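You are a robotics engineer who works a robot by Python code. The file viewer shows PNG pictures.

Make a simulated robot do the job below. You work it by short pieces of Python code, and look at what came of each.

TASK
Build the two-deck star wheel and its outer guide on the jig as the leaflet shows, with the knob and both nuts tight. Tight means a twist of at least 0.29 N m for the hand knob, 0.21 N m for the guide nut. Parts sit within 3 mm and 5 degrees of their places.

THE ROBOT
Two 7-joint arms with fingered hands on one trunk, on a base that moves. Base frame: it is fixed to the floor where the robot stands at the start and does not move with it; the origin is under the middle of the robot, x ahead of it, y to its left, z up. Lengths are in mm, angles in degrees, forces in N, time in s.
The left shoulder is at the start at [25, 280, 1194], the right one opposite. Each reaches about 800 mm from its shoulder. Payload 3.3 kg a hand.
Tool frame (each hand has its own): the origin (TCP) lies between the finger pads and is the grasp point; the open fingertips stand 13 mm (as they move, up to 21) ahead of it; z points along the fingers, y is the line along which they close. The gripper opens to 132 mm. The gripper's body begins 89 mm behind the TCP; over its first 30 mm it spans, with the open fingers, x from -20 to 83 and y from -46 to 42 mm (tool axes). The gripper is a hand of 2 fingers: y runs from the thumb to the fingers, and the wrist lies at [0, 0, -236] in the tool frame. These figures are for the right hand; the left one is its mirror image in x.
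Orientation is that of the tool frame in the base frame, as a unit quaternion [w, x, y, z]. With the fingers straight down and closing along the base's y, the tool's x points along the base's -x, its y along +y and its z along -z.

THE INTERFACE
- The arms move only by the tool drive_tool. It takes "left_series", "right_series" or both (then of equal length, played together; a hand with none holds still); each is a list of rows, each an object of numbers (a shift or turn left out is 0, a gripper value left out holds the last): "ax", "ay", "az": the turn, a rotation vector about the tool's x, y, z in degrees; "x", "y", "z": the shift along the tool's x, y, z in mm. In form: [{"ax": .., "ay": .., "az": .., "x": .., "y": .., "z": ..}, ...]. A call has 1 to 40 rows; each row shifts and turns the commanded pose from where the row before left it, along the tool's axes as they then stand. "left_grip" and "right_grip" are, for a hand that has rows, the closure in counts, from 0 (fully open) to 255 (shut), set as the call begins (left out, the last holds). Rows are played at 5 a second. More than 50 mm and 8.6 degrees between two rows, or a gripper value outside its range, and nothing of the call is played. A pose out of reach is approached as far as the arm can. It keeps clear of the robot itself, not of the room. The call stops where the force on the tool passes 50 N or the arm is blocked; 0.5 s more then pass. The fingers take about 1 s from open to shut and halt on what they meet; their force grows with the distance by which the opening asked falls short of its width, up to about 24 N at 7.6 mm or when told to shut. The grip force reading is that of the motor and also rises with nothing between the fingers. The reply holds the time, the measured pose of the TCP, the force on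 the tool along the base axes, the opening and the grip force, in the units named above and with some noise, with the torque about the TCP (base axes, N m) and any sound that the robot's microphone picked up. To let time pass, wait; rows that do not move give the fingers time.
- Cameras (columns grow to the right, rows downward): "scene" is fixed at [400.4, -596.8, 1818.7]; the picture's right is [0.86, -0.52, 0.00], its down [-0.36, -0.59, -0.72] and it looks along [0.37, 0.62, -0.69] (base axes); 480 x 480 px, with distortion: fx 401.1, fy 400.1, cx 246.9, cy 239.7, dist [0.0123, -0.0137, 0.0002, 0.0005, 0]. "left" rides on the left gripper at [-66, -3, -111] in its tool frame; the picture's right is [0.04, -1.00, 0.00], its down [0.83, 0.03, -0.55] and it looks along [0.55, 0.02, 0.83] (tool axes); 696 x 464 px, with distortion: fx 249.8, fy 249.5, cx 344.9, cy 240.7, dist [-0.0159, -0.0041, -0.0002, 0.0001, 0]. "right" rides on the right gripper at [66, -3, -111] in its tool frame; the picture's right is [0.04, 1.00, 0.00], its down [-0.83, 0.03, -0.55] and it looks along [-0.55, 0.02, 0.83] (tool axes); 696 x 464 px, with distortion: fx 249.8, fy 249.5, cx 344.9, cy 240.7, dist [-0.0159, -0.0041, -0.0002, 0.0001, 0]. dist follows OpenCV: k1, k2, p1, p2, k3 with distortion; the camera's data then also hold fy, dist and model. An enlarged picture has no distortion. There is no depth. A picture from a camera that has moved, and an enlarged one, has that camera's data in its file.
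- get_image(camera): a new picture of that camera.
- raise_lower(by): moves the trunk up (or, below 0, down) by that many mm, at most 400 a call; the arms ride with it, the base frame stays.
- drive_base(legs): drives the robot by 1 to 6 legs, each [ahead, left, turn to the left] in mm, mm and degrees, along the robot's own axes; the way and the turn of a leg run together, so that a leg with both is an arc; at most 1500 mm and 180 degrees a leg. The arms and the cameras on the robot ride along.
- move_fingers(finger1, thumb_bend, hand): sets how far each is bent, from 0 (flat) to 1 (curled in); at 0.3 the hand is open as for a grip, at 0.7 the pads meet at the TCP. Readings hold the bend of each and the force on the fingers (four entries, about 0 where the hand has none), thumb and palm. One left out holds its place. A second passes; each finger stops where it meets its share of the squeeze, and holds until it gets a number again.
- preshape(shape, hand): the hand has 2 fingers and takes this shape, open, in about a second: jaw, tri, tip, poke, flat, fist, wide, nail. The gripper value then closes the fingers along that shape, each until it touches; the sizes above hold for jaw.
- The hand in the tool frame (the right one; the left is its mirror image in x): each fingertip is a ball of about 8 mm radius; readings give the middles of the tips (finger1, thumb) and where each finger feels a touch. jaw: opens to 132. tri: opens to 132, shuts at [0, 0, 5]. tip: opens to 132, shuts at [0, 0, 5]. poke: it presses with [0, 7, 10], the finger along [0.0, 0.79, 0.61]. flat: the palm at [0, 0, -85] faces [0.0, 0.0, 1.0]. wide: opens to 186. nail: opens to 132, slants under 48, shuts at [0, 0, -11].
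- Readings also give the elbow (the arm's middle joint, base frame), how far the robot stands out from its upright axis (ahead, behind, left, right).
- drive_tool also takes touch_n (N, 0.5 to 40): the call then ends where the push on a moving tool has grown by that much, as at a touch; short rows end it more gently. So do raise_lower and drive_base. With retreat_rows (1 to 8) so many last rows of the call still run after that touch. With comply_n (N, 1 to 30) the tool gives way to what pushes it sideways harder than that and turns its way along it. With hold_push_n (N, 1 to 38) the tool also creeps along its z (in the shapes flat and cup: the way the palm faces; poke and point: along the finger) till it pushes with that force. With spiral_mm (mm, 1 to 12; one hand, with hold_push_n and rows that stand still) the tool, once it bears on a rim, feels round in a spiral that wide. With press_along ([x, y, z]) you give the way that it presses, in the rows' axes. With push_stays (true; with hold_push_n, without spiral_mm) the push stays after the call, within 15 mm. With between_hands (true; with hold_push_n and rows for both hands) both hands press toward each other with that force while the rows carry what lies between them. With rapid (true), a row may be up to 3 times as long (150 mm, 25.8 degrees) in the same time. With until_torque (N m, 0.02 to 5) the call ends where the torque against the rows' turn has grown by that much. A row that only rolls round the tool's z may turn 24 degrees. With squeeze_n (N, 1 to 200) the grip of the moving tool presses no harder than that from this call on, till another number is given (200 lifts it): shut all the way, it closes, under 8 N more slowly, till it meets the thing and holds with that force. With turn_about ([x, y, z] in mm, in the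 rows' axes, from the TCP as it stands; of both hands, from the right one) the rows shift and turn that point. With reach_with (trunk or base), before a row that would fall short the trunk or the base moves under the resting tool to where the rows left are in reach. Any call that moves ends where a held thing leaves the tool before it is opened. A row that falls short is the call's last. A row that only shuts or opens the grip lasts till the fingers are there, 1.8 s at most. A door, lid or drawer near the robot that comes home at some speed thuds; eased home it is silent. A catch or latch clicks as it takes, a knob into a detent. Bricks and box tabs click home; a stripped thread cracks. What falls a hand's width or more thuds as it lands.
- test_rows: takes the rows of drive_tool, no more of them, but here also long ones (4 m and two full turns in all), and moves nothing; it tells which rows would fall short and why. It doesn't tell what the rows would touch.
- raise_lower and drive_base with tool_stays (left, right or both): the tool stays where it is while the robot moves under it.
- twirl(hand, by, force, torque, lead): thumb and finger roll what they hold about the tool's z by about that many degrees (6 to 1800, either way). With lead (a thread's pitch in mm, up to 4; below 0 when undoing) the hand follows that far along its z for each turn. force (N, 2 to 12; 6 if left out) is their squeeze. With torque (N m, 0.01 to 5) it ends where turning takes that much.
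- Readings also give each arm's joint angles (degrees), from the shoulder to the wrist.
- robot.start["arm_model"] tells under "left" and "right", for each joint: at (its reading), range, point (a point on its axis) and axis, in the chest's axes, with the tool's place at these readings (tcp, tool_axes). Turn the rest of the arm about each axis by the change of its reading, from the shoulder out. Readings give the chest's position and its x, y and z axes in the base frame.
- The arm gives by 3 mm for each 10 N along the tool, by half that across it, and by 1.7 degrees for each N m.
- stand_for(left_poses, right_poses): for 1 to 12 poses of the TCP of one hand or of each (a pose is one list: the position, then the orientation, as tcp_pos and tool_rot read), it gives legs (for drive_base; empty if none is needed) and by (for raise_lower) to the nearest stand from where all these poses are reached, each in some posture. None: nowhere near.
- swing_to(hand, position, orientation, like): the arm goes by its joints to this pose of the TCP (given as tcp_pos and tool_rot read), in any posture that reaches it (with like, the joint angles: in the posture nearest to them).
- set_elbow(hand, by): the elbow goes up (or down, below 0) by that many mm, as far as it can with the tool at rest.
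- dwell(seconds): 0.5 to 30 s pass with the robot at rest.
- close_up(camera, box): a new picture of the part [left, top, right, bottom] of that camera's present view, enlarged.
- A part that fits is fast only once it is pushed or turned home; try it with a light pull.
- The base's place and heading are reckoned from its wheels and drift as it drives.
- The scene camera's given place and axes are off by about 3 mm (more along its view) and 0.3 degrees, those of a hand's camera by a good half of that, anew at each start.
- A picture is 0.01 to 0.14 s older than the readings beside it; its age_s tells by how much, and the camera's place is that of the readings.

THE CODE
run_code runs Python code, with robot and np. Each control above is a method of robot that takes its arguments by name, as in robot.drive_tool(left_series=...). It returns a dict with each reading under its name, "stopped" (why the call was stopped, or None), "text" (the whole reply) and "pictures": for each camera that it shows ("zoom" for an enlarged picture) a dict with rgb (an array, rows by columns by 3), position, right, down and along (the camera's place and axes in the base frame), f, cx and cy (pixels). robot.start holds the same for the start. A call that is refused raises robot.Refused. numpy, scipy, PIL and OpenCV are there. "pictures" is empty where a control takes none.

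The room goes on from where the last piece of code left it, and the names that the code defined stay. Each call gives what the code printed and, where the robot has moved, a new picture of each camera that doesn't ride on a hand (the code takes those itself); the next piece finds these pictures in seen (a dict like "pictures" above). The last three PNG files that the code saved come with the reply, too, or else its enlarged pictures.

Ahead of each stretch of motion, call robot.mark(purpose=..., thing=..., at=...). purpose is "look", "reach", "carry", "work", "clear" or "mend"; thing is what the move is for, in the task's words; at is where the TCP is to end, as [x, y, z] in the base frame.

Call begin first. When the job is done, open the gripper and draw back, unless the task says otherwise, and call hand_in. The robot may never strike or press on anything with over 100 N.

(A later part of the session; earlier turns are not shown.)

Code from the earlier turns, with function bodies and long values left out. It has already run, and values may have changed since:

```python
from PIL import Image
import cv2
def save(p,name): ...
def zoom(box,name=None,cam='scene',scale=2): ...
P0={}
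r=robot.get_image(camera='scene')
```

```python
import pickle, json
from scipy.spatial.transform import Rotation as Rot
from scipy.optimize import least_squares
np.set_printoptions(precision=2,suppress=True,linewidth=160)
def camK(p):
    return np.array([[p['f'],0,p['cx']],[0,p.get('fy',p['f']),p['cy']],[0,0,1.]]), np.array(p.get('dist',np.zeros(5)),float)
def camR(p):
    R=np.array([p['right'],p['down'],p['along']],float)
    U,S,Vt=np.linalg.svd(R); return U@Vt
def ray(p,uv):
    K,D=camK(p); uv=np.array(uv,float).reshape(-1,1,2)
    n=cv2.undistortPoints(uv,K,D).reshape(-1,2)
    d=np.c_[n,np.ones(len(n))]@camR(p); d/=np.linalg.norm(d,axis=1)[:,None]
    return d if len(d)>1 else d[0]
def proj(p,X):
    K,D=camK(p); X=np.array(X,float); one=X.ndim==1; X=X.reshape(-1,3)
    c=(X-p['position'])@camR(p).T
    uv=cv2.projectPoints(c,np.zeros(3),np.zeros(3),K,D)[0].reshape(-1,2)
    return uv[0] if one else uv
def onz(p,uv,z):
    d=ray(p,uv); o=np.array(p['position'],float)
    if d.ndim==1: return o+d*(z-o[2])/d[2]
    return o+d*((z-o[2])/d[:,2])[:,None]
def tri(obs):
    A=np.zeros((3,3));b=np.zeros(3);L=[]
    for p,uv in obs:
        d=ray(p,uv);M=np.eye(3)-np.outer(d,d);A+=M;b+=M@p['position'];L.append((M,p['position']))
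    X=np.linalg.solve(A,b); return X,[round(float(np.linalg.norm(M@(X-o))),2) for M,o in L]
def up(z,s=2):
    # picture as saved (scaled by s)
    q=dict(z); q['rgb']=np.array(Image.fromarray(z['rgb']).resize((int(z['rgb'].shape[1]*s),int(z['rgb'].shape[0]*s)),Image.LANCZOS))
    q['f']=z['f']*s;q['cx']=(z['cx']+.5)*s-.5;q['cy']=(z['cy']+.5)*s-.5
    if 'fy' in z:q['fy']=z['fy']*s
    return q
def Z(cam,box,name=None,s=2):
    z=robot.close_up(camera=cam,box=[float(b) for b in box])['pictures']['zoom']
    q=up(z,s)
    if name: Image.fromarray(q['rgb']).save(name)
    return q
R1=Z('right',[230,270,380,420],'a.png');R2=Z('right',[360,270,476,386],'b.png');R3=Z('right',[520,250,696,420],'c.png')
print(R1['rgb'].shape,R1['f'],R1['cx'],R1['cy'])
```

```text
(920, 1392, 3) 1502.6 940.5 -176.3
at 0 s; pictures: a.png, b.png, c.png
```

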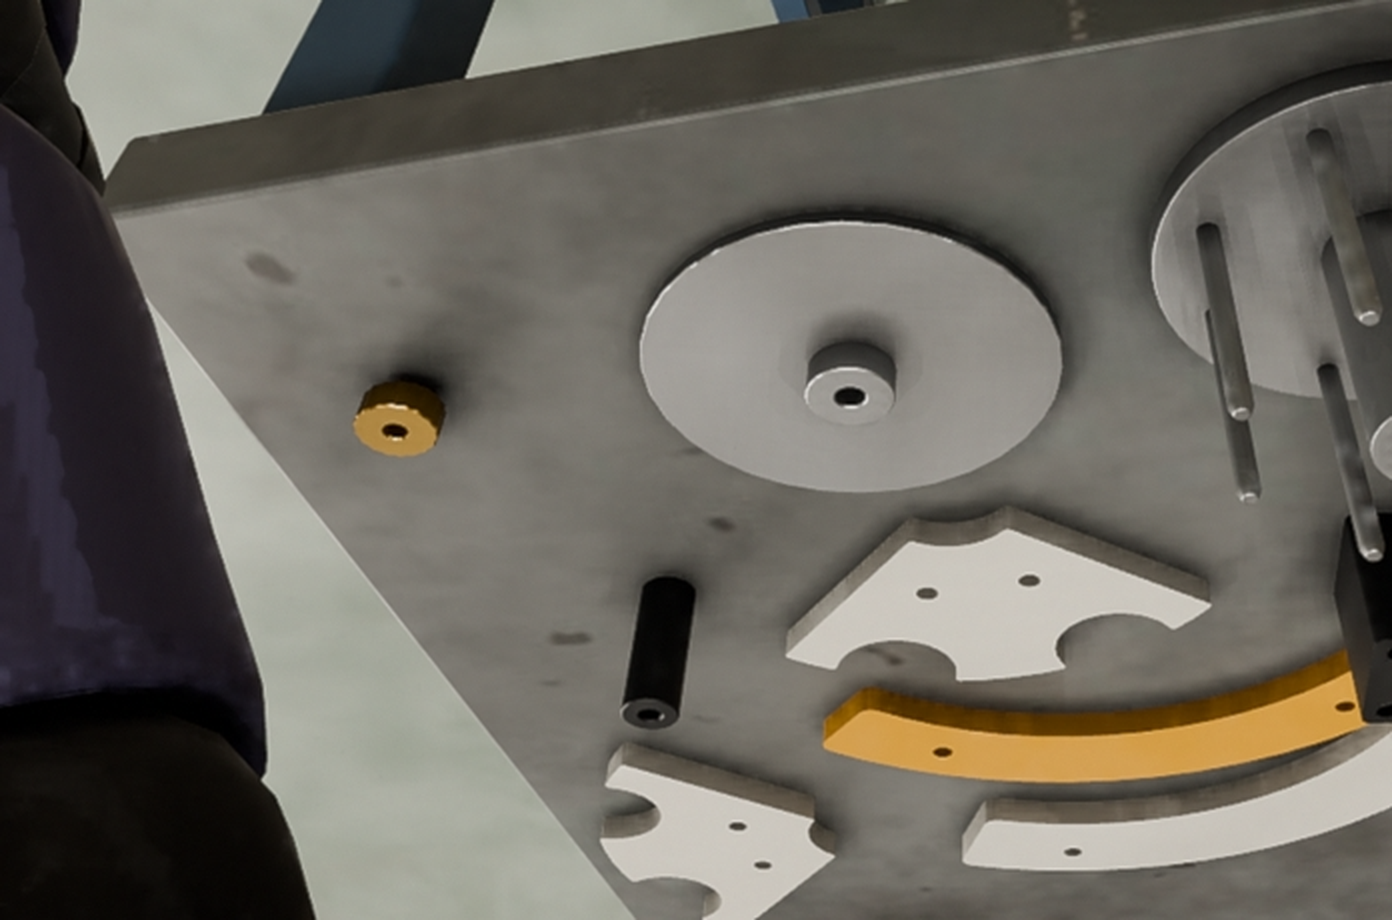

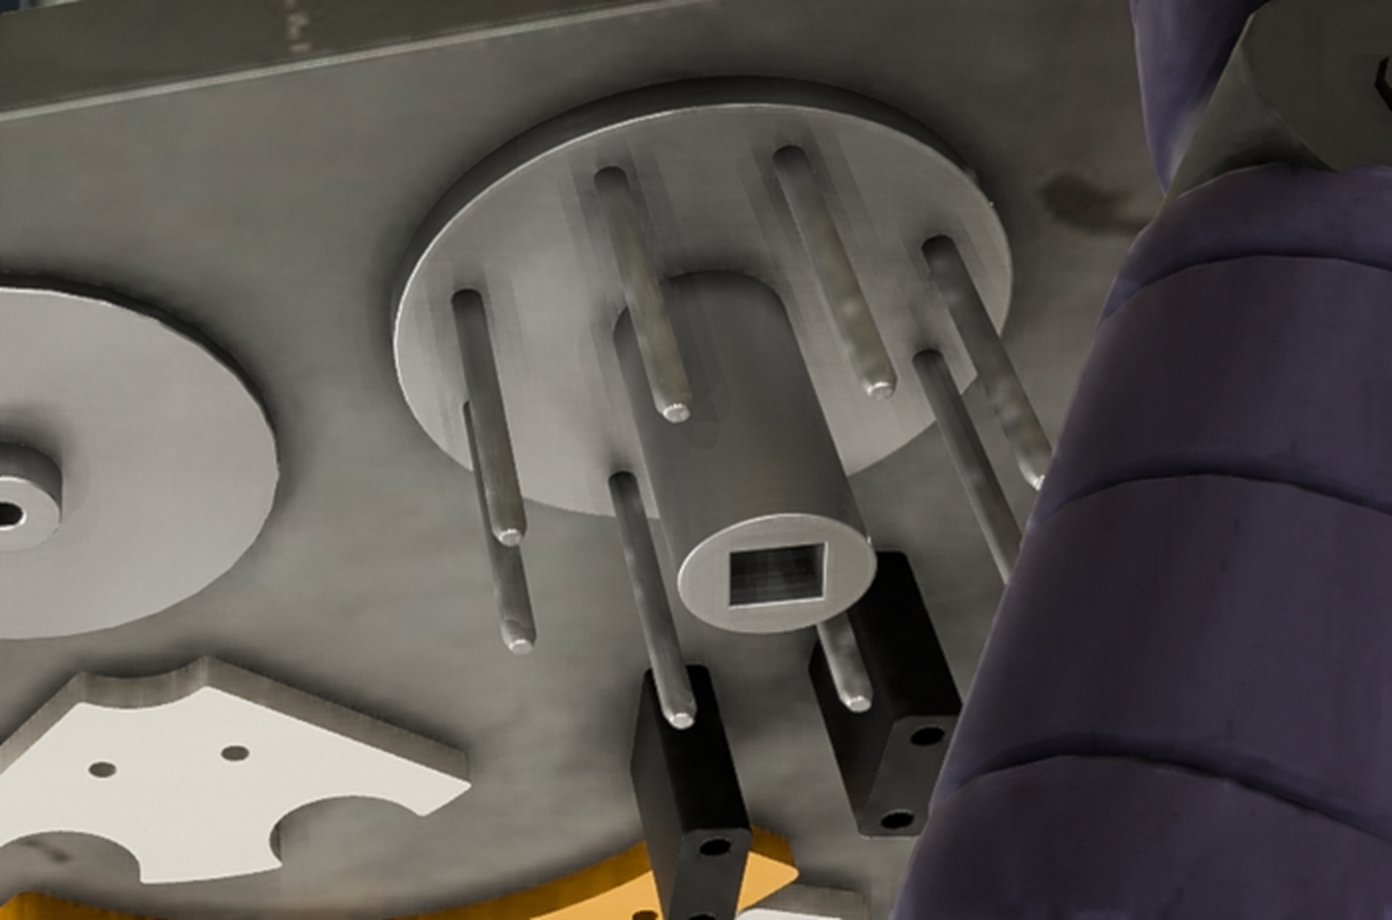

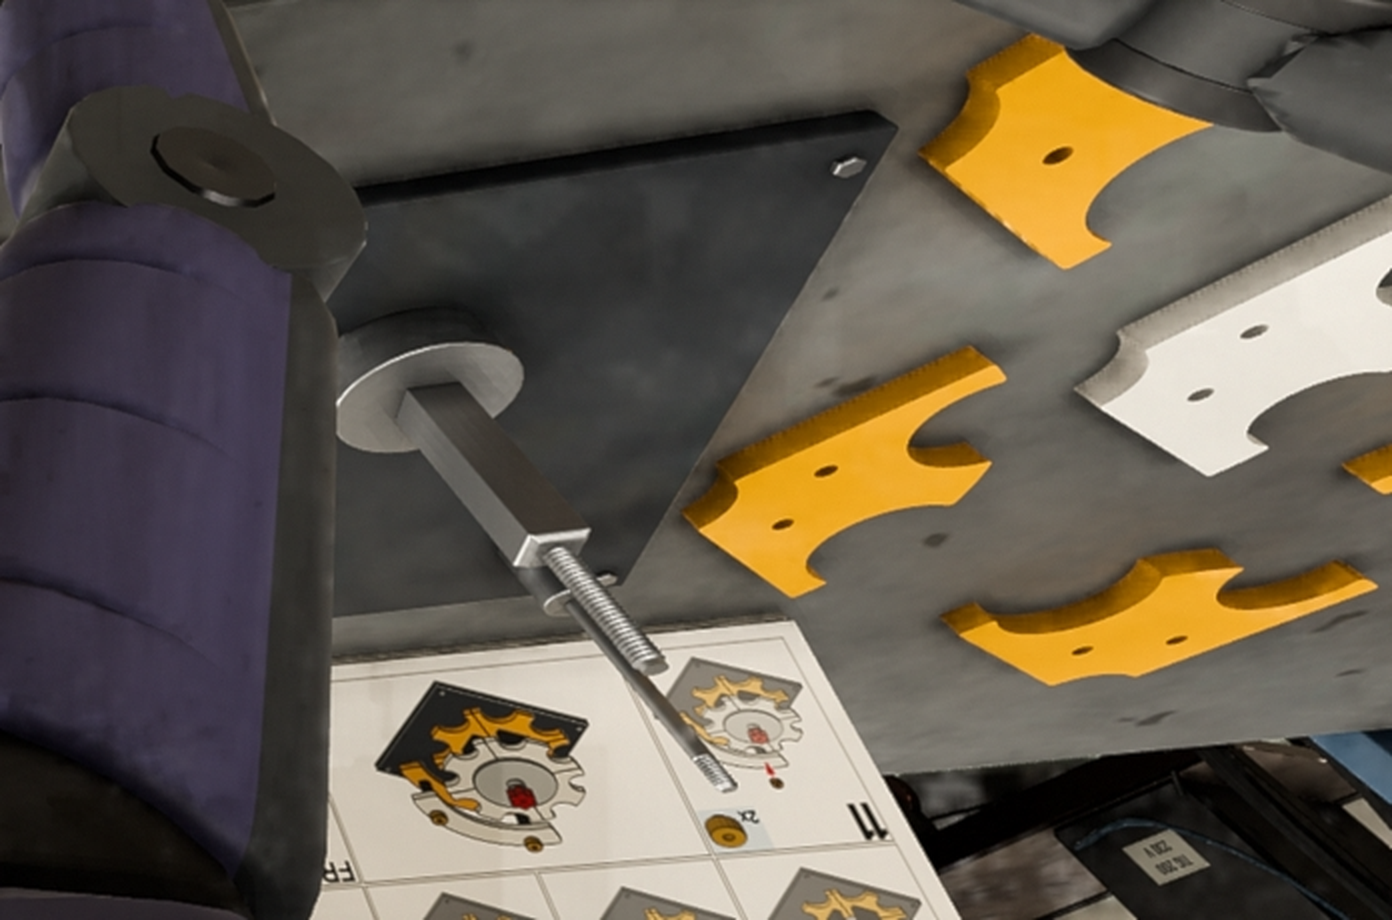

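```python
S1=Z('scene',[240,230,440,430]);S2=Z('scene',[190,272,270,352]);S3=Z('scene',[160,200,240,280]);S4=Z('scene',[50,130,210,290]);S5=Z('scene',[130,180,290,340])
def T(n,*o):
    X,e=tri(o);print(n,X,e);return X
T('nut1',(S1,(451,822)),(R1,(395,431)))
T('disc',(S1,(213,593)),(R1,(849,397)))
T('tubeR',(S1,(537,533)),(R1,(649,714)))
T('W1a',(S1,(374,448)),(R1,(927,593)))
T('W1b',(S1,(316,406)),(R1,(1029,580)))
T('W2a',(S1,(736,398)),(R1,(738,826)))
T('W2b',(S1,(770,356)),(R1,(763,865)))
T('GYa',(S1,(530,341)),(R1,(942,751)))
T('GYb',(S1,(294,188)),(R1,(1345,706)))
T('GWa',(S1,(572,207)),(R1,(1073,852)))
T('hubtop',(S2,(428,377)),(R2,(777,574)))
pins=[T('pin',(S2,a),(R2,b)) for a,b in [((166,469),(879,391)),((290,587),(676,412)),((530,594),(510,537)),((673,484),(520,646)),((680,295),(682,720)),((556,191),(858,704))]]
T('pinbase',(S2,(304,765)),(R2,(610,177)))
T('blk1',(S5,(701,576)),(R2,(927,736)));T('blk1',(S5,(770,539)),(R2,(897,820)));T('blk2',(S5,(851,589)),(R2,(715,847)))
T('stud',(S3,(305,300)),(R3,(654,665)))
T('post',(S5,(446,89)),(R3,(725,786)))
T('bolt',(S5,(82,395)),(R3,(849,168)))
T('Y2a',(S4,(771,464)),(R3,(826,471)));T('Y2b',(S4,(825,436)),(R3,(783,524)))
T('W3a',(S4,(555,422)),(R3,(1254,331)));T('W3b',(S4,(607,391)),(R3,(1201,395)))
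T('Y1b',(S4,(502,620)),(R3,(1058,155)))
T('Y4a',(S4,(819,209)),(R3,(1082,651)));T('Y4b',(S4,(779,187)),(R3,(1177,640)))
T('sq',(S3,(319,456)),(R3,(515,566)))
T('tabcorner',(P0['scene'],(329,463)),(R1,(90,220)))
```

```text
nut1 [ 792.47 -342.7   888.74] [2.18, 2.18]
disc [ 763.37 -180.9   891.38] [2.82, 2.82]
tubeR [ 919.31 -255.07  922.49] [3.06, 3.06]
W1a [ 899.82 -148.91  883.41] [3.08, 3.08]
W1b [ 888.95 -108.44  883.46] [3.36, 3.36]
W2a [1104.67 -231.59  883.41] [3.09, 3.09]
W2b [1144.48 -220.5   883.94] [3.32, 3.32]
GYa [1028.97 -137.28  883.34] [3.49, 3.49]
GYb [981.63  36.36 883.66] [3.89, 3.89]
GWa [1125.25  -69.55  883.72] [3.68, 3.68]
hubtop [692.54  -4.95 951.72] [3.09, 3.09]
pin [631.25   2.85 950.99] [3.46, 3.46]
pin [640.11 -37.86 950.46] [3.06, 3.06]
pin [683.28 -66.2  950.69] [3.02, 3.02]
pin [724.61 -57.4  950.35] [3.17, 3.17]
pin [753.11 -13.64 950.45] [3.29, 3.29]
pin [744.34  27.02 950.6 ] [3.39, 3.39]
pinbase [638.73 -38.48 884.34] [2.65, 2.65]
blk1 [804.93  70.22 922.55] [3.7, 3.7]
blk1 [847.12  73.27 922.51] [3.79, 3.79]
blk2 [863.25  25.01 922.63] [3.65, 3.65]
stud [ 715.72  283.81 1003.49] [3.81, 3.81]
post [843.72 412.06 985.06] [4.2, 4.2]
bolt [599.96 392.56 882.08] [3.93, 3.93]
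Y2a [784.63 520.65 879.32] [4.74, 4.74]
Y2b [824.35 527.18 880.5 ] [4.76, 4.76]
W3a [686.81 634.97 876.25] [4.3, 4.3]
W3b [726.3  646.03 877.77] [4.46, 4.46]
Y1b [594.65 473.98 876.84] [4.23, 4.23]
Y4a [930.43 763.06 880.06] [5.16, 5.16]
Y4b [918.45 804.45 879.58] [5.12, 5.12]
sq [703.54 252.51 977.89] [5.75, 5.75]
tabcorner [ 704.17 -435.73  871.29] [0.17, 0.17]
at 0 s; pictures: 020_zoom.png, 021_zoom.png, 022_zoom.png
```

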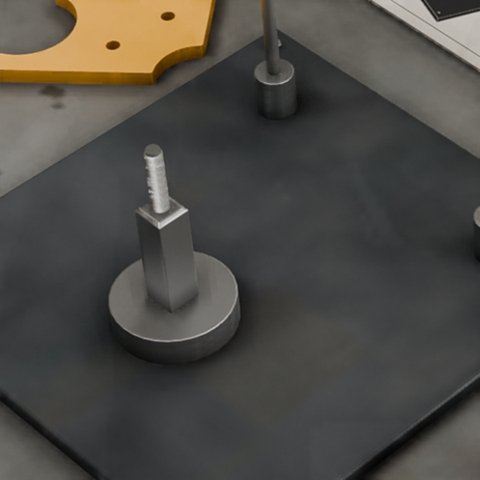

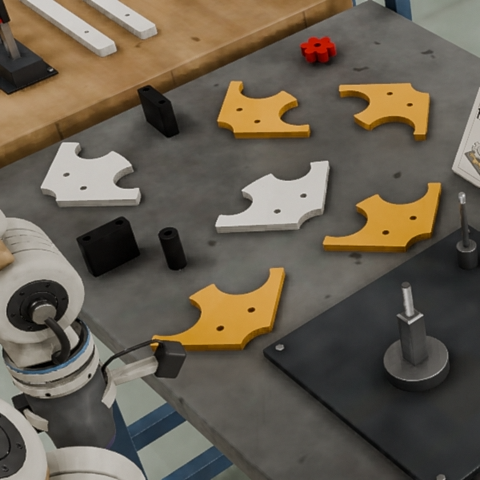

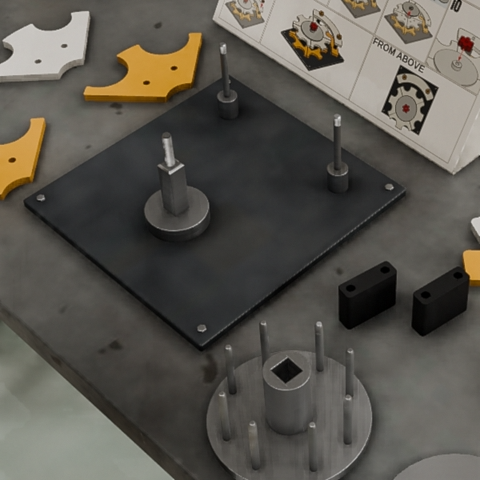

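```python
ZT=872
sc=P0['scene']
for n,uv in dict(nr=(329,463),fr=(460,285),fl=(174,130),nl=(50,200),e1=(145,300)).items(): print(n,onz(sc,uv,ZT))
def ortho(p,z,c,ang,w,h,res):
    # top view: image up = direction ang (deg) ; centre c ; w,h mm ; res mm/px
    a=np.radians(ang);u=np.array([np.cos(a),np.sin(a),0]);v=np.array([-np.sin(a),np.cos(a),0])
    W,H=int(w/res),int(h/res)
    jj,ii=np.meshgrid(np.arange(W),np.arange(H))
    X=np.array([c[0],c[1],z])+(-(ii-H/2)*res)[...,None]*u+(-(jj-W/2)*res)[...,None]*v
    K,D=camK(p);cc=(X.reshape(-1,3)-p['position'])@camR(p).T
    x=cc[:,0]/cc[:,2];y=cc[:,1]/cc[:,2];r2=x*x+y*y
    rad=1+D[0]*r2+D[1]*r2*r2+D[4]*r2**3
    xd=x*rad+2*D[2]*x*y+D[3]*(r2+2*x*x);yd=y*rad+D[2]*(r2+2*y*y)+2*D[3]*x*y
    mx=(K[0,0]*xd+K[0,2]).reshape(H,W).astype(np.float32);my=(K[1,1]*yd+K[1,2]).reshape(H,W).astype(np.float32)
    bad=(cc[:,2]<=0).reshape(H,W)|(r2>6).reshape(H,W);mx[bad]=-10
    return cv2.remap(p['rgb'],mx,my,cv2.INTER_CUBIC),X
tiles=[]
for x0 in range(40,440,100):
    for y0 in range(120,440,100):
        tiles.append(robot.close_up(camera='scene',box=[x0-10,y0-10,min(x0+110,480),min(y0+110,480)])['pictures']['zoom'])
def mosaic(tiles,z,c,ang,w,h,res):
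    out=None
    for t in tiles:
        im,X=ortho(t,z,c,ang,w,h,res)
        tt=dict(t);tt['rgb']=np.zeros_like(t['rgb']);tt['rgb'][3:-3,3:-3]=255
        m,_=ortho(tt,z,c,ang,w,h,res)
        if out is None: out=np.zeros_like(im)
        k=m[...,0]>250;out[k]=im[k]
    return out,X
im,X=mosaic(tiles,883.5,(830,300),13,1600,800,1.0)
Image.fromarray(im).save('map.png')
```

```text
nr [ 703.81 -435.97  872.  ]
fr [1366.08 -254.12  872.  ]
fl [1009.23 1088.48  872.  ]
nl [384.67 829.53 872.  ]
e1 [522.42 187.46 872.  ]
at 0 s; pictures: map.png
```

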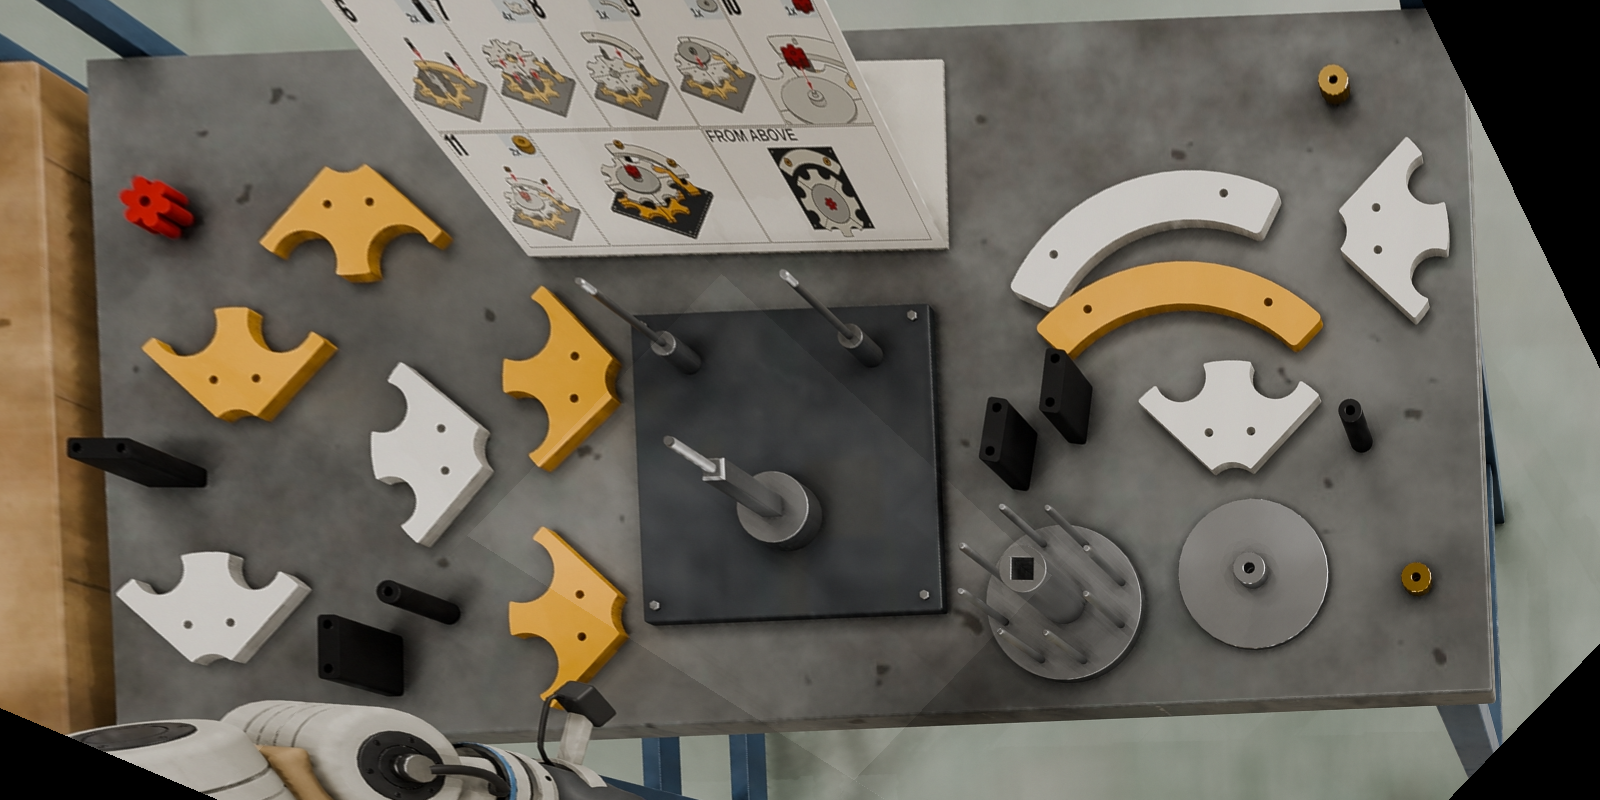

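```python
L0=P0['left']
def sym(a,b):
    d1=ray(L0,np.array(a)/2);d2=ray(L0,np.array(b)/2);o=L0['position']
    def f(t):
        A=o+d1*t[0];B=o+d2*t[1];return [A[0]-B[0],A[2]-B[2],A[1]+B[1]]
    t=least_squares(f,[700,700]).x;print(o+d1*t[0],o+d2*t[1])
sym((735,572),(908,568));sym((697,463),(897,459));sym((672,388),(888,383));sym((643,295),(885,290));sym((730,500),(873,497));sym((595,775),(1180,775))
ANG=15.2
def uvf(X,o=(716,284)):
    a=np.radians(ANG);d=np.array(X[:2])-o;return np.array([d[0]*np.cos(a)+d[1]*np.sin(a),-d[0]*np.sin(a)+d[1]*np.cos(a)])
pts=dict(knob=(145,200,0),Y4=(360,255,0),Y3=(240,328,0),Y2=(522,378,0),Y1=(530,618,0),W3=(390,455,0),W4=(212,572,0),B3=(180,478,0),B4=(395,668,0),T1=(450,612,0),hub=(1067,606,0),B1=(1022,460,0),B2=(1078,415,0),GY=(1180,283,0),GW=(1135,202,0),W1=(1229,380,0),W2=(1430,230,0),T2=(1360,442,0),disc=(1254,575,0),N1=(1417,580,0),N2=(1334,85,0),postL=(686,360,0),postR=(869,353,0),shaft=(785,516,0),edge=(900,718,0),leafL=(530,257,0),leafR=(948,248,0),cR=(1492,690,0),cL=(120,735,0))
for k,(j,i,_) in pts.items(): print(k,X[i,j][:2].round(0),uvf(X[i,j]).round(0))
AM=robot.start['arm_model']
def fk(side,q):
    m=AM[side];R=np.eye(3);t=np.zeros(3);pts=[]
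    for p,a,d in zip(m['point'],m['axis'],np.array(q)-m['at']):
        p=np.array(p);a=np.array(a)/np.linalg.norm(a)
        pts.append(R@p+t)
        Ri=Rot.from_rotvec(a*np.radians(d)).as_matrix();ti=p-Ri@p
        t=R@ti+t;R=R@Ri
    return R@np.array(m['tcp'])+t,R@np.array(m['tool_axes']).T,np.array(pts)
for e in [2,10,20,40,91]:
    q=list(AM['left']['at']);q[3]=e;p,R,pts_=fk('left',q);print(e,np.linalg.norm(pts_[5]-pts_[1]))
```

```text
[ 95.15  88.14 778.4 ] [ 94.04 -88.13 779.48]
[131.78 123.97 621.71] [ 128.58 -123.91  623.67]
[167.85 157.53 467.7 ] [ 163.72 -157.45  469.44]
[252.16 209.1  254.3 ] [ 244.41 -208.83  256.05]
[104.15  85.65 664.57] [102.34 -85.63 665.87]
[ 99.16 200.44 978.94] [  94.1  -199.9   989.09]
knob [878. 983.] [339. 632.]
Y4 [872. 761.] [276. 420.]
Y3 [774. 862.] [208. 542.]
Y2 [789. 576.] [147. 263.]
Y1 [557. 514.] [-93. 264.]
W3 [684. 687.] [ 75. 397.]
W4 [530. 834.] [-35. 580.]
B3 [615. 887.] [ 60. 608.]
B4 [478. 634.] [-138.  401.]
T1 [545. 593.] [-84. 343.]
hub [689.  -6.] [-102. -273.]
B1 [821.  70.] [  46. -234.]
B2 [878.  26.] [  89. -292.]
GY [1029.  -44.] [ 217. -399.]
GW [1098.   18.] [ 299. -357.]
W1 [ 946. -114.] [ 118. -444.]
W2 [1137. -276.] [ 260. -651.]
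T2 [ 915. -255.] [  51. -572.]
disc [ 762. -182.] [ -78. -461.]
N1 [ 793. -342.] [ -89. -624.]
N2 [1257. -149.] [ 408. -560.]
postL [843. 420.] [159.  98.]
postR [891. 243.] [159. -85.]
shaft [714. 289.] [-1.  5.]
edge [543. 131.] [-207. -102.]
leafL [909. 595.] [267. 250.]
leafR [1011.  190.] [ 260. -168.]
cR [ 703. -439.] [-202. -695.]
cL [351. 887.] [-194.  678.]
2 510.6234582631335
10 512.7507140407789
20 512.0396742900505
40 499.44350298583004
91 404.1627810330187
at 0 s; pictures: none, as the robot has not moved
```

```python
import time
def zoomat(cam,pfull,X,rad,minpx=None):
    uv=proj(pfull,X);d=(np.array(X)-pfull['position'])@camR(pfull)[2]
    h=rad*pfull['f']/d
    H,W=pfull['rgb'].shape[:2]
    hx=h*W/H if W>H else h
    hx=min(hx,W/2);h=min(h,H/2)
    cx=np.clip(uv[0],hx,W-hx);cy=np.clip(uv[1],h,H-h)
    return robot.close_up(camera=cam,box=[float(cx-hx),float(cy-h),float(cx+hx),float(cy+h)])['pictures']['zoom']
def grid(im,res,step=10):
    im=im.copy();H,W=im.shape[:2];ov=im.copy()
    for k in range(-40,41):
        x=int(round(W/2+k*step/res));y=int(round(H/2+k*step/res))
        col=(255,0,0) if k==0 else ((0,0,255) if k%5==0 else (0,255,255))
        cv2.line(ov,(x,0),(x,H),col,1);cv2.line(ov,(0,y),(W,y),col,1)
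    return cv2.addWeighted(im,.75,ov,.25,0)
zW=zoomat('scene',sc,[915,-122,883.5],110);zY=zoomat('scene',sc,[800,545,883.5],115);zG=zoomat('scene',sc,[1030,-40,883.5],175)
hW=np.array([onz(S1,(374,448),883.5),onz(S1,(316,406),883.5)]);hY=np.array([onz(S4,(771,464),883.5),onz(S4,(825,436),883.5)]);hG=np.array([onz(S1,(530,341),883.5),onz(S1,(294,188),883.5)])
for h,z,n,w,res in [(hW,zW,'a.png',220,.2),(hY,zY,'b.png',220,.2),(hG,zG,'c.png',320,.25)]:
    d=h[1]-h[0];ang=np.degrees(np.arctan2(d[1],d[0]))-90 if n!='b.png' else np.degrees(np.arctan2(d[1],d[0]))+90
    print(h,np.linalg.norm(d),ang)
    im,_=ortho(z,883.5,h.mean(0),ang,w,180,res);Image.fromarray(grid(im,res)).save(n)
```

```text
[[ 901.5  -145.7   883.5 ]
 [ 890.67 -104.79  883.5 ]] 42.318067295396595 14.829824130117856
[[781.45 521.82 883.5 ]
 [821.74 529.87 883.5 ]] 41.084771181201845 101.29187500767262
[[1030.92 -133.59  883.5 ]
 [ 983.3    41.17  883.5 ]] 181.1331694481589 15.243978736023038
at 0 s; pictures: a.png, b.png, c.png
```

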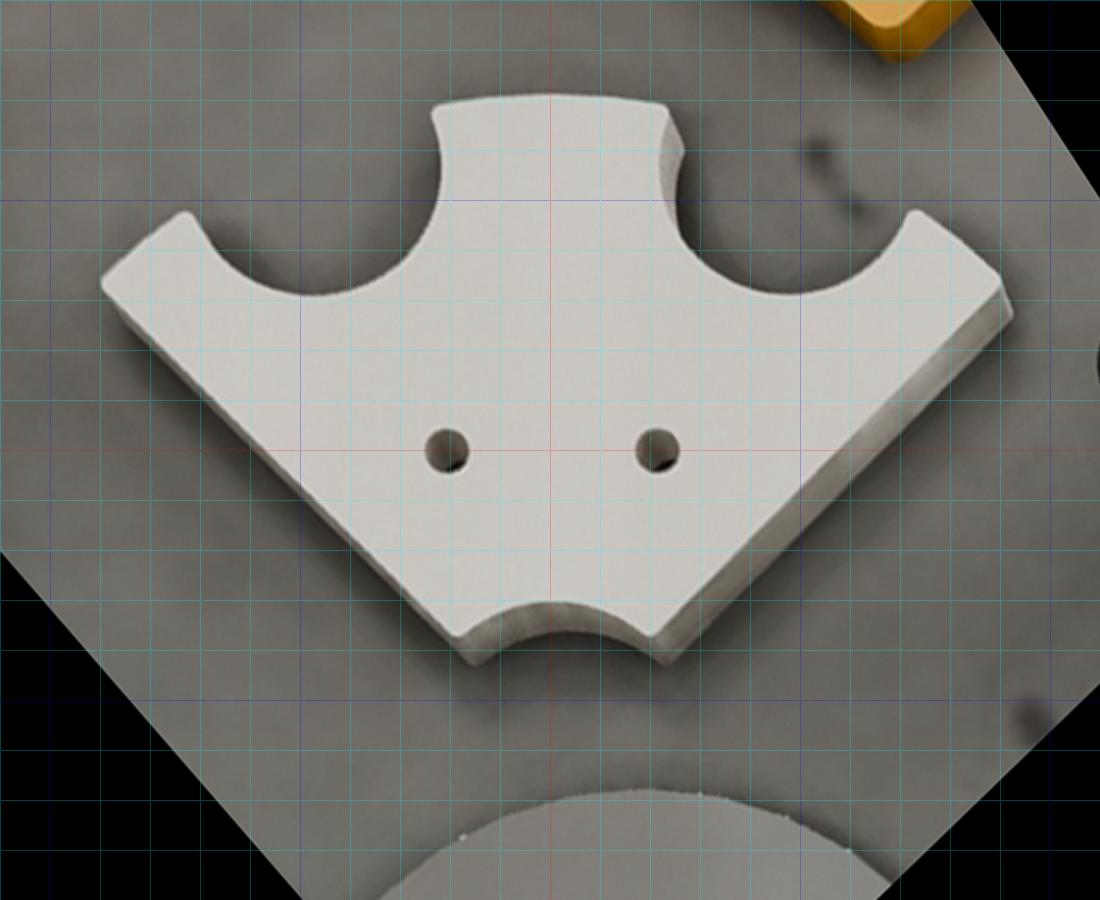

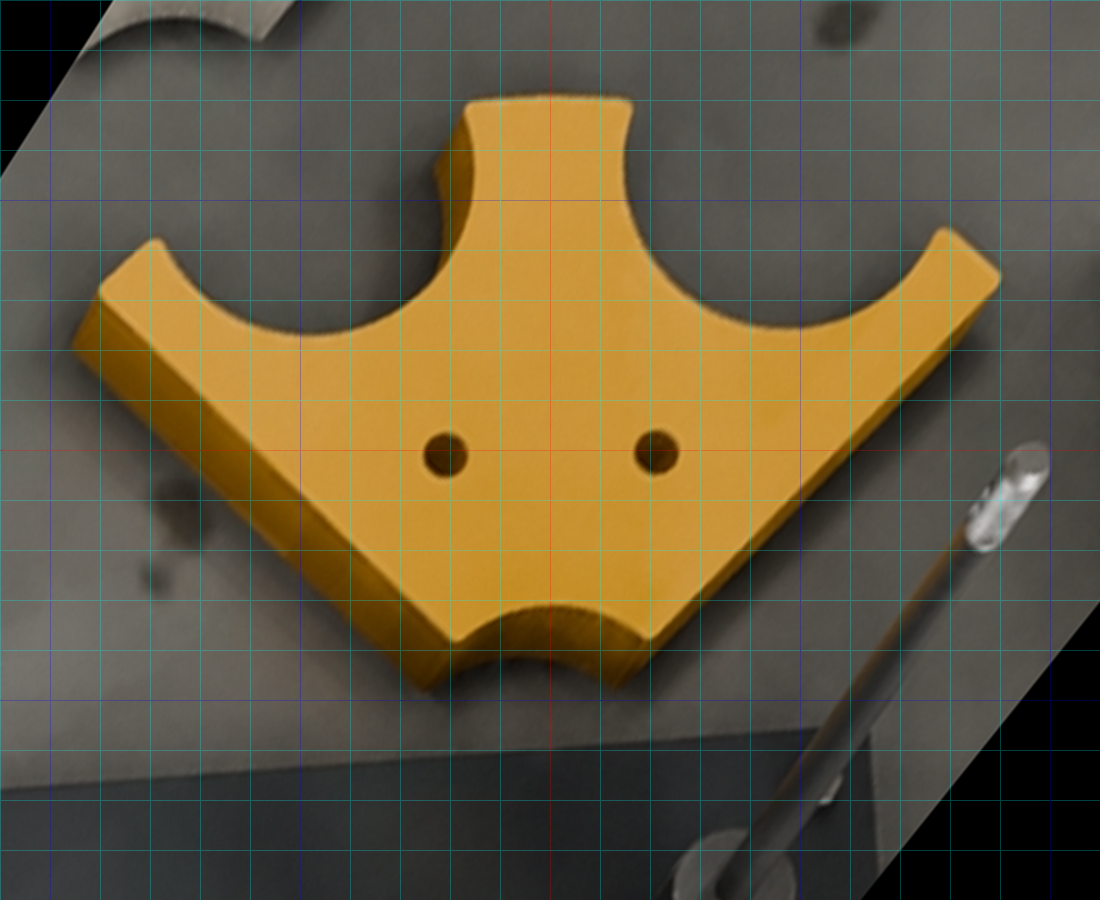

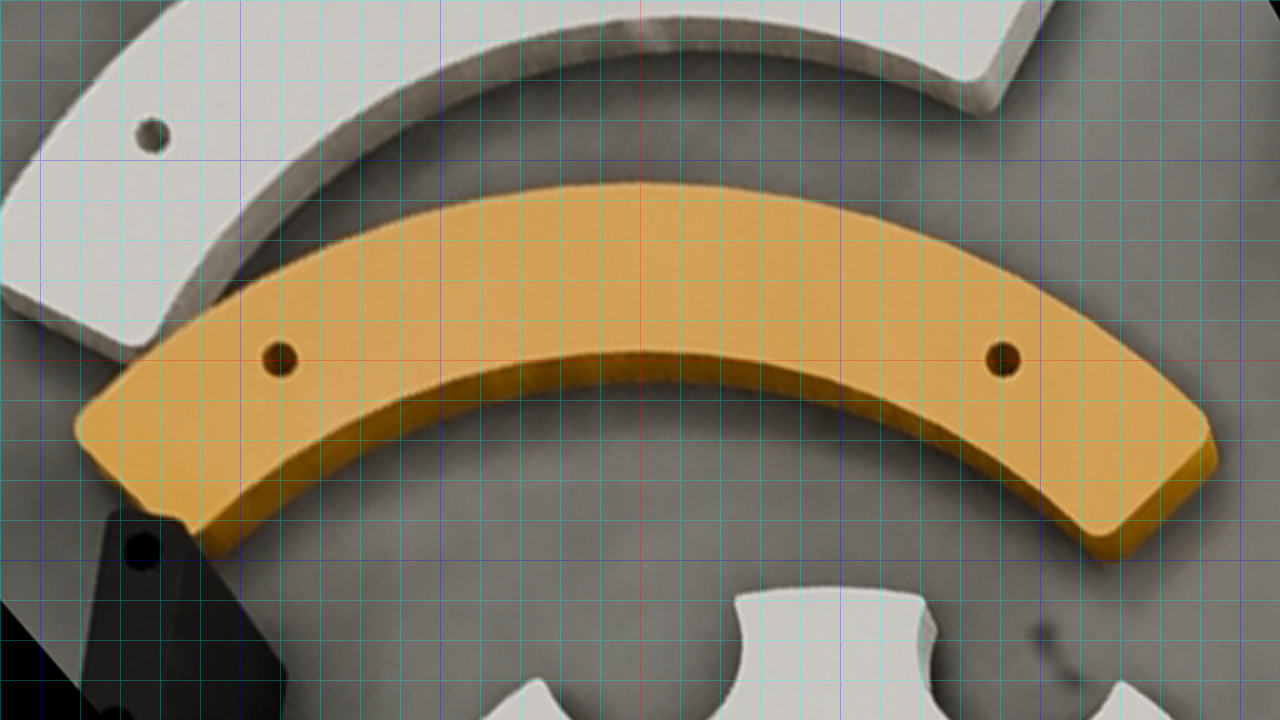

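```python
LB=Z('left',[270,110,510,390],'a.png');RB=Z('right',[200,0,696,320],'b.png');SB=Z('scene',[260,320,460,480],'c.png')
```

```text
at 0 s; pictures: a.png, b.png, c.png
```

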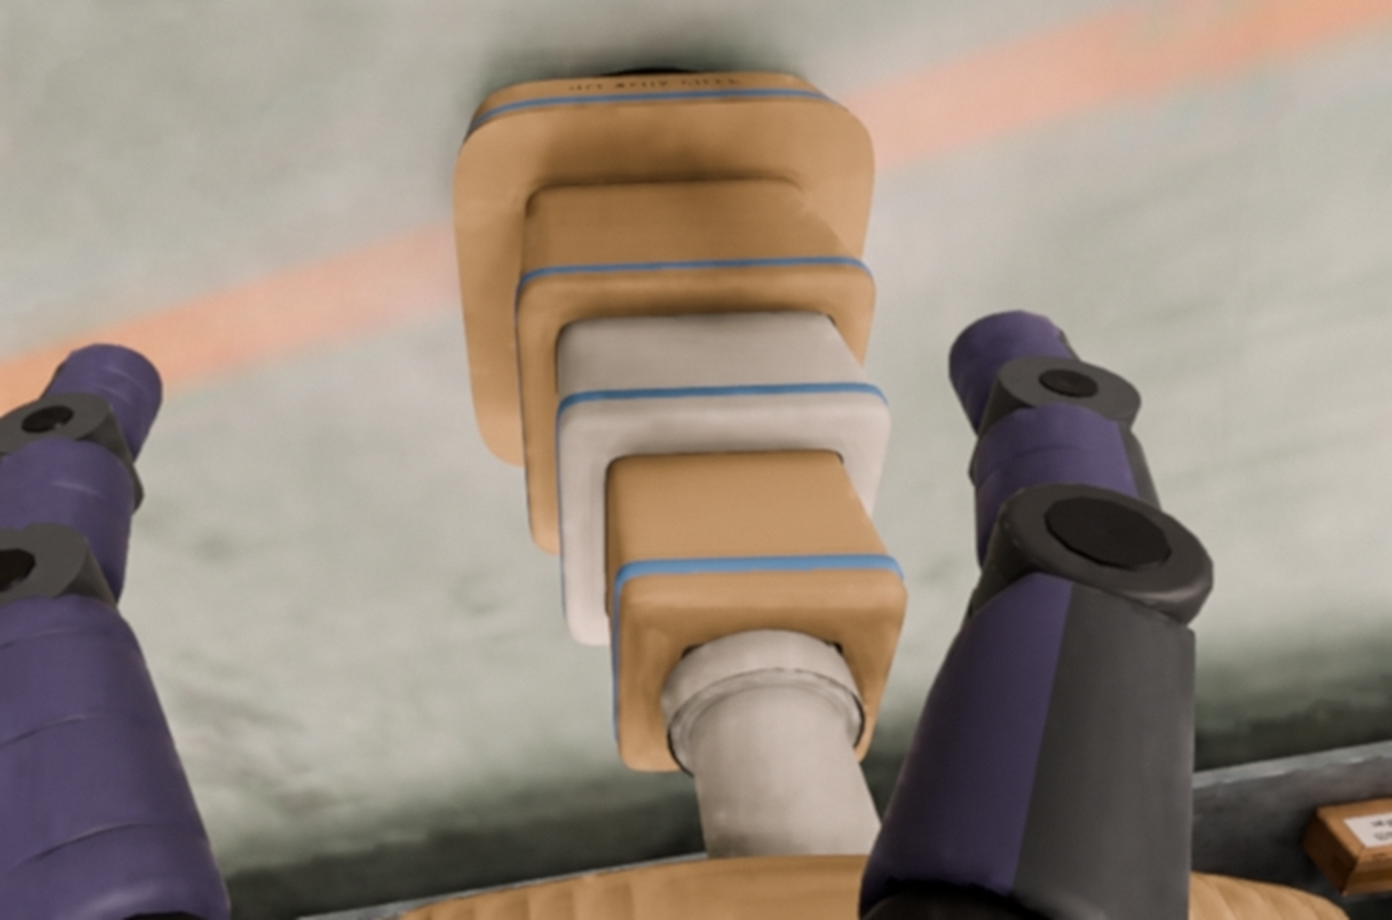

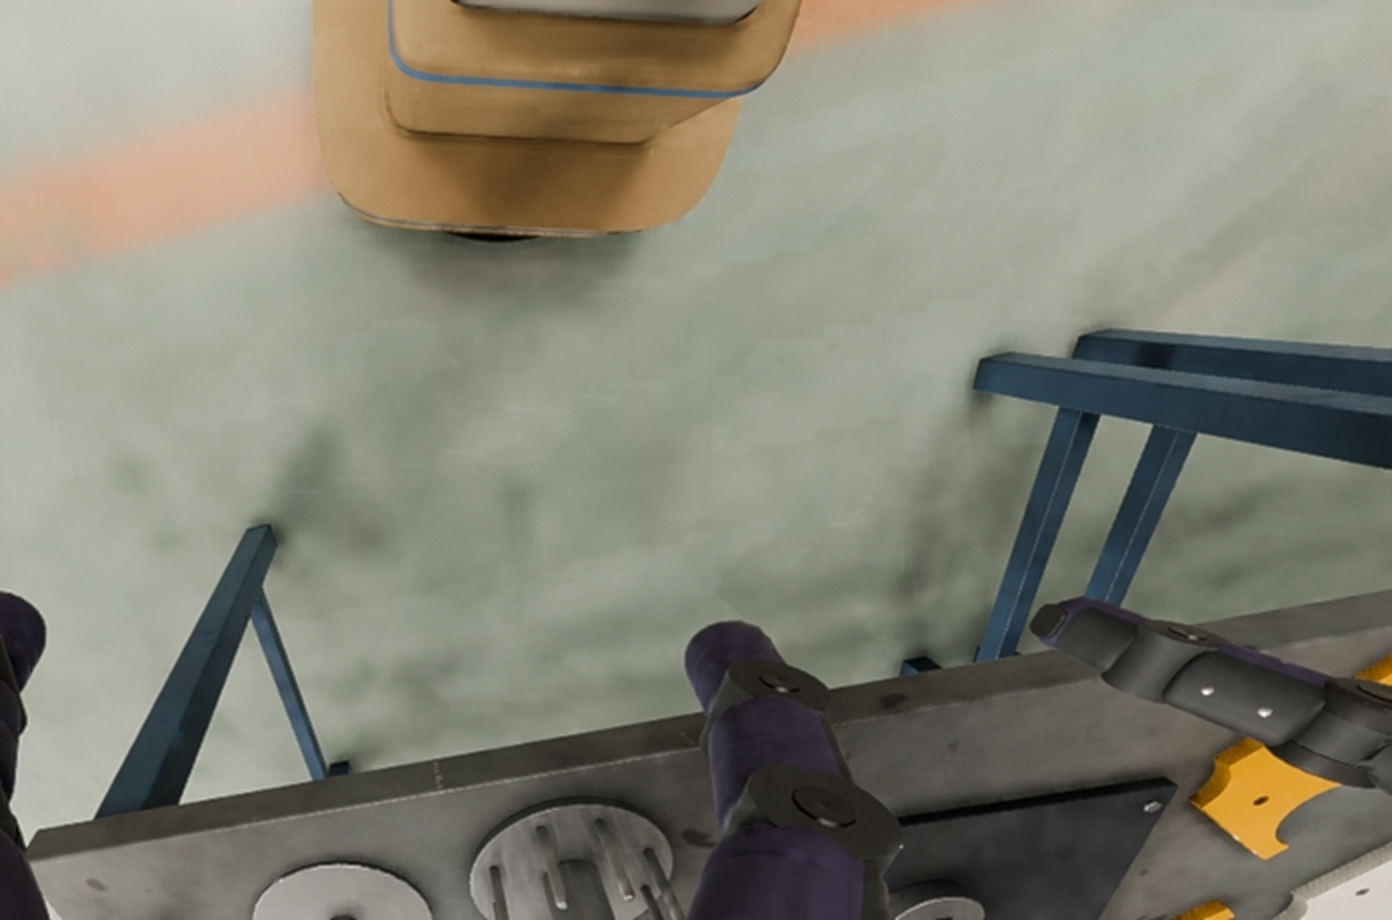

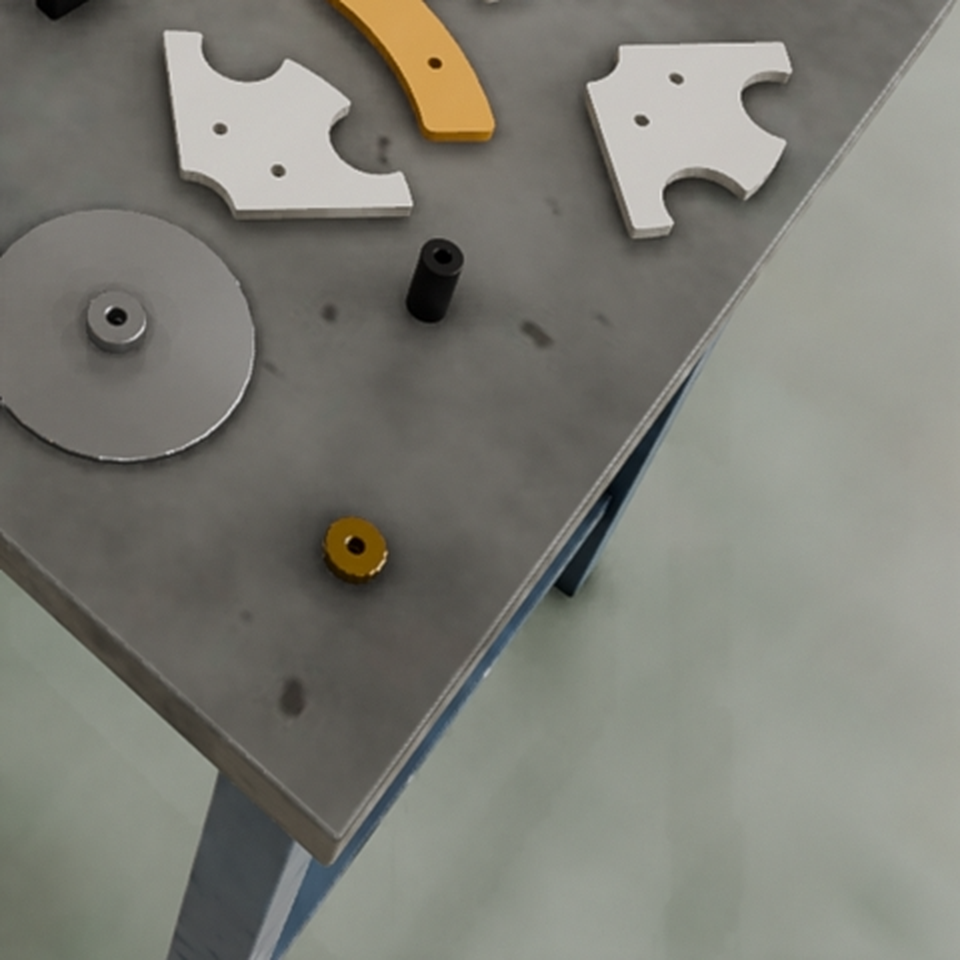

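```python
def line2(a,b):
    d1=ray(LB,a);d2=ray(RB,b);o1=LB['position'];o2=RB['position']
    t=np.linalg.solve(np.array([[d1[0],-d2[0]],[d1[2],-d2[2]]]),[o2[0]-o1[0],o2[2]-o1[2]]);print(o1+d1*t[0],o2+d2*t[1])
line2((690,264),(570,87));line2((660,181),(520,138));line2((700,314),(600,17));line2((650,97),(500,228))
for uv in [(249,527),(271,524),(277,543)]:print('Rleg',uvf(onz(RB,uv,0)))
for uv in [(973,388),(980,359),(1000,352)]:print('Lleg',uvf(onz(RB,uv,0)))
for zz in [230,260]:print([onz(RB,uv,zz).round(0) for uv in [(315,100),(322,170),(345,205),(400,227),(500,236),(620,232),(690,210),(725,160),(740,100)]])
for zz in [780,800,820,840]:print([onz(LB,uv,zz).round(0) for uv in [(612,700),(620,600),(760,590),(905,600),(625,768),(870,750),(663,700),(865,715),(765,630)]])
print([uvf(onz(R1,uv,872)) for uv in [(110,217),(700,110),(1390,3)]],[uvf(onz(R1,uv,842)) for uv in [(131,141),(700,32)]],uvf(onz(RB,(1380,625),872)))
```

```text
[165.05  -1.05 444.45] [165.05  -7.95 444.45]
[164.33  -3.65 183.56] [164.33  -5.04 183.56]
[128.04  -7.96 474.25] [128.04   1.68 474.25]
[251.84   6.66 143.98] [251.84 -10.94 143.98]
Rleg [-168.19 -673.25]
Rleg [-164.3  -629.71]
Rleg [-125.31 -630.24]
Lleg [-121.47  629.68]
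Lleg [-167.38  628.86]
Lleg [-171.28  658.68]
[array([ 147., -252.,  230.]), array([ 209., -244.,  230.]), array([ 241., -217.,  230.]), array([ 260., -148.,  230.]), array([264., -23., 230.]), array([254., 127., 230.]), array([229., 207., 230.]), array([181., 234., 230.]), array([128., 233., 230.])]
[array([ 152., -249.,  260.]), array([ 212., -242.,  260.]), array([ 243., -215.,  260.]), array([ 262., -149.,  260.]), array([266., -27., 260.]), array([256., 118., 260.]), array([232., 196., 260.]), array([185., 222., 260.]), array([134., 221., 260.])]
[array([-25.,  93., 780.]), array([ 75.,  88., 780.]), array([ 80.,  -1., 780.]), array([ 67., -96., 780.]), array([-106.,   83.,  780.]), array([ -91., -102.,  780.]), array([-26.,  57., 780.]), array([-49., -90., 780.]), array([ 43.,  -8., 780.])]
[array([  1.,  95., 800.]), array([ 96.,  90., 800.]), array([101.,   5., 800.]), array([ 88., -84., 800.]), array([-76.,  85., 800.]), array([-62., -90., 800.]), array([ -0.,  60., 800.]), array([-22., -79., 800.]), array([ 65.,  -1., 800.])]
[array([ 27.,  96., 820.]), array([116.,  92., 820.]), array([121.,  12., 820.]), array([109., -73., 820.]), array([-46.,  87., 820.]), array([-32., -78., 820.]), array([ 26.,  64., 820.]), array([  5., -68., 820.]), array([ 88.,   5., 820.])]
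[array([ 53.,  97., 840.]), array([137.,  93., 840.]), array([141.,  18., 840.]), array([130., -61., 840.]), array([-15.,  89., 840.]), array([ -3., -66., 840.]), array([ 52.,  67., 840.]), array([ 32., -57., 840.]), array([110.,  12., 840.])]
[array([-200.4, -683.5]), array([-203.28, -478.67]), array([-199.26, -266.07])] [array([-205.93, -687.58]), array([-209.59, -480.83])] [-207.3   212.32]
at 0 s; pictures: none, as the robot has not moved
```

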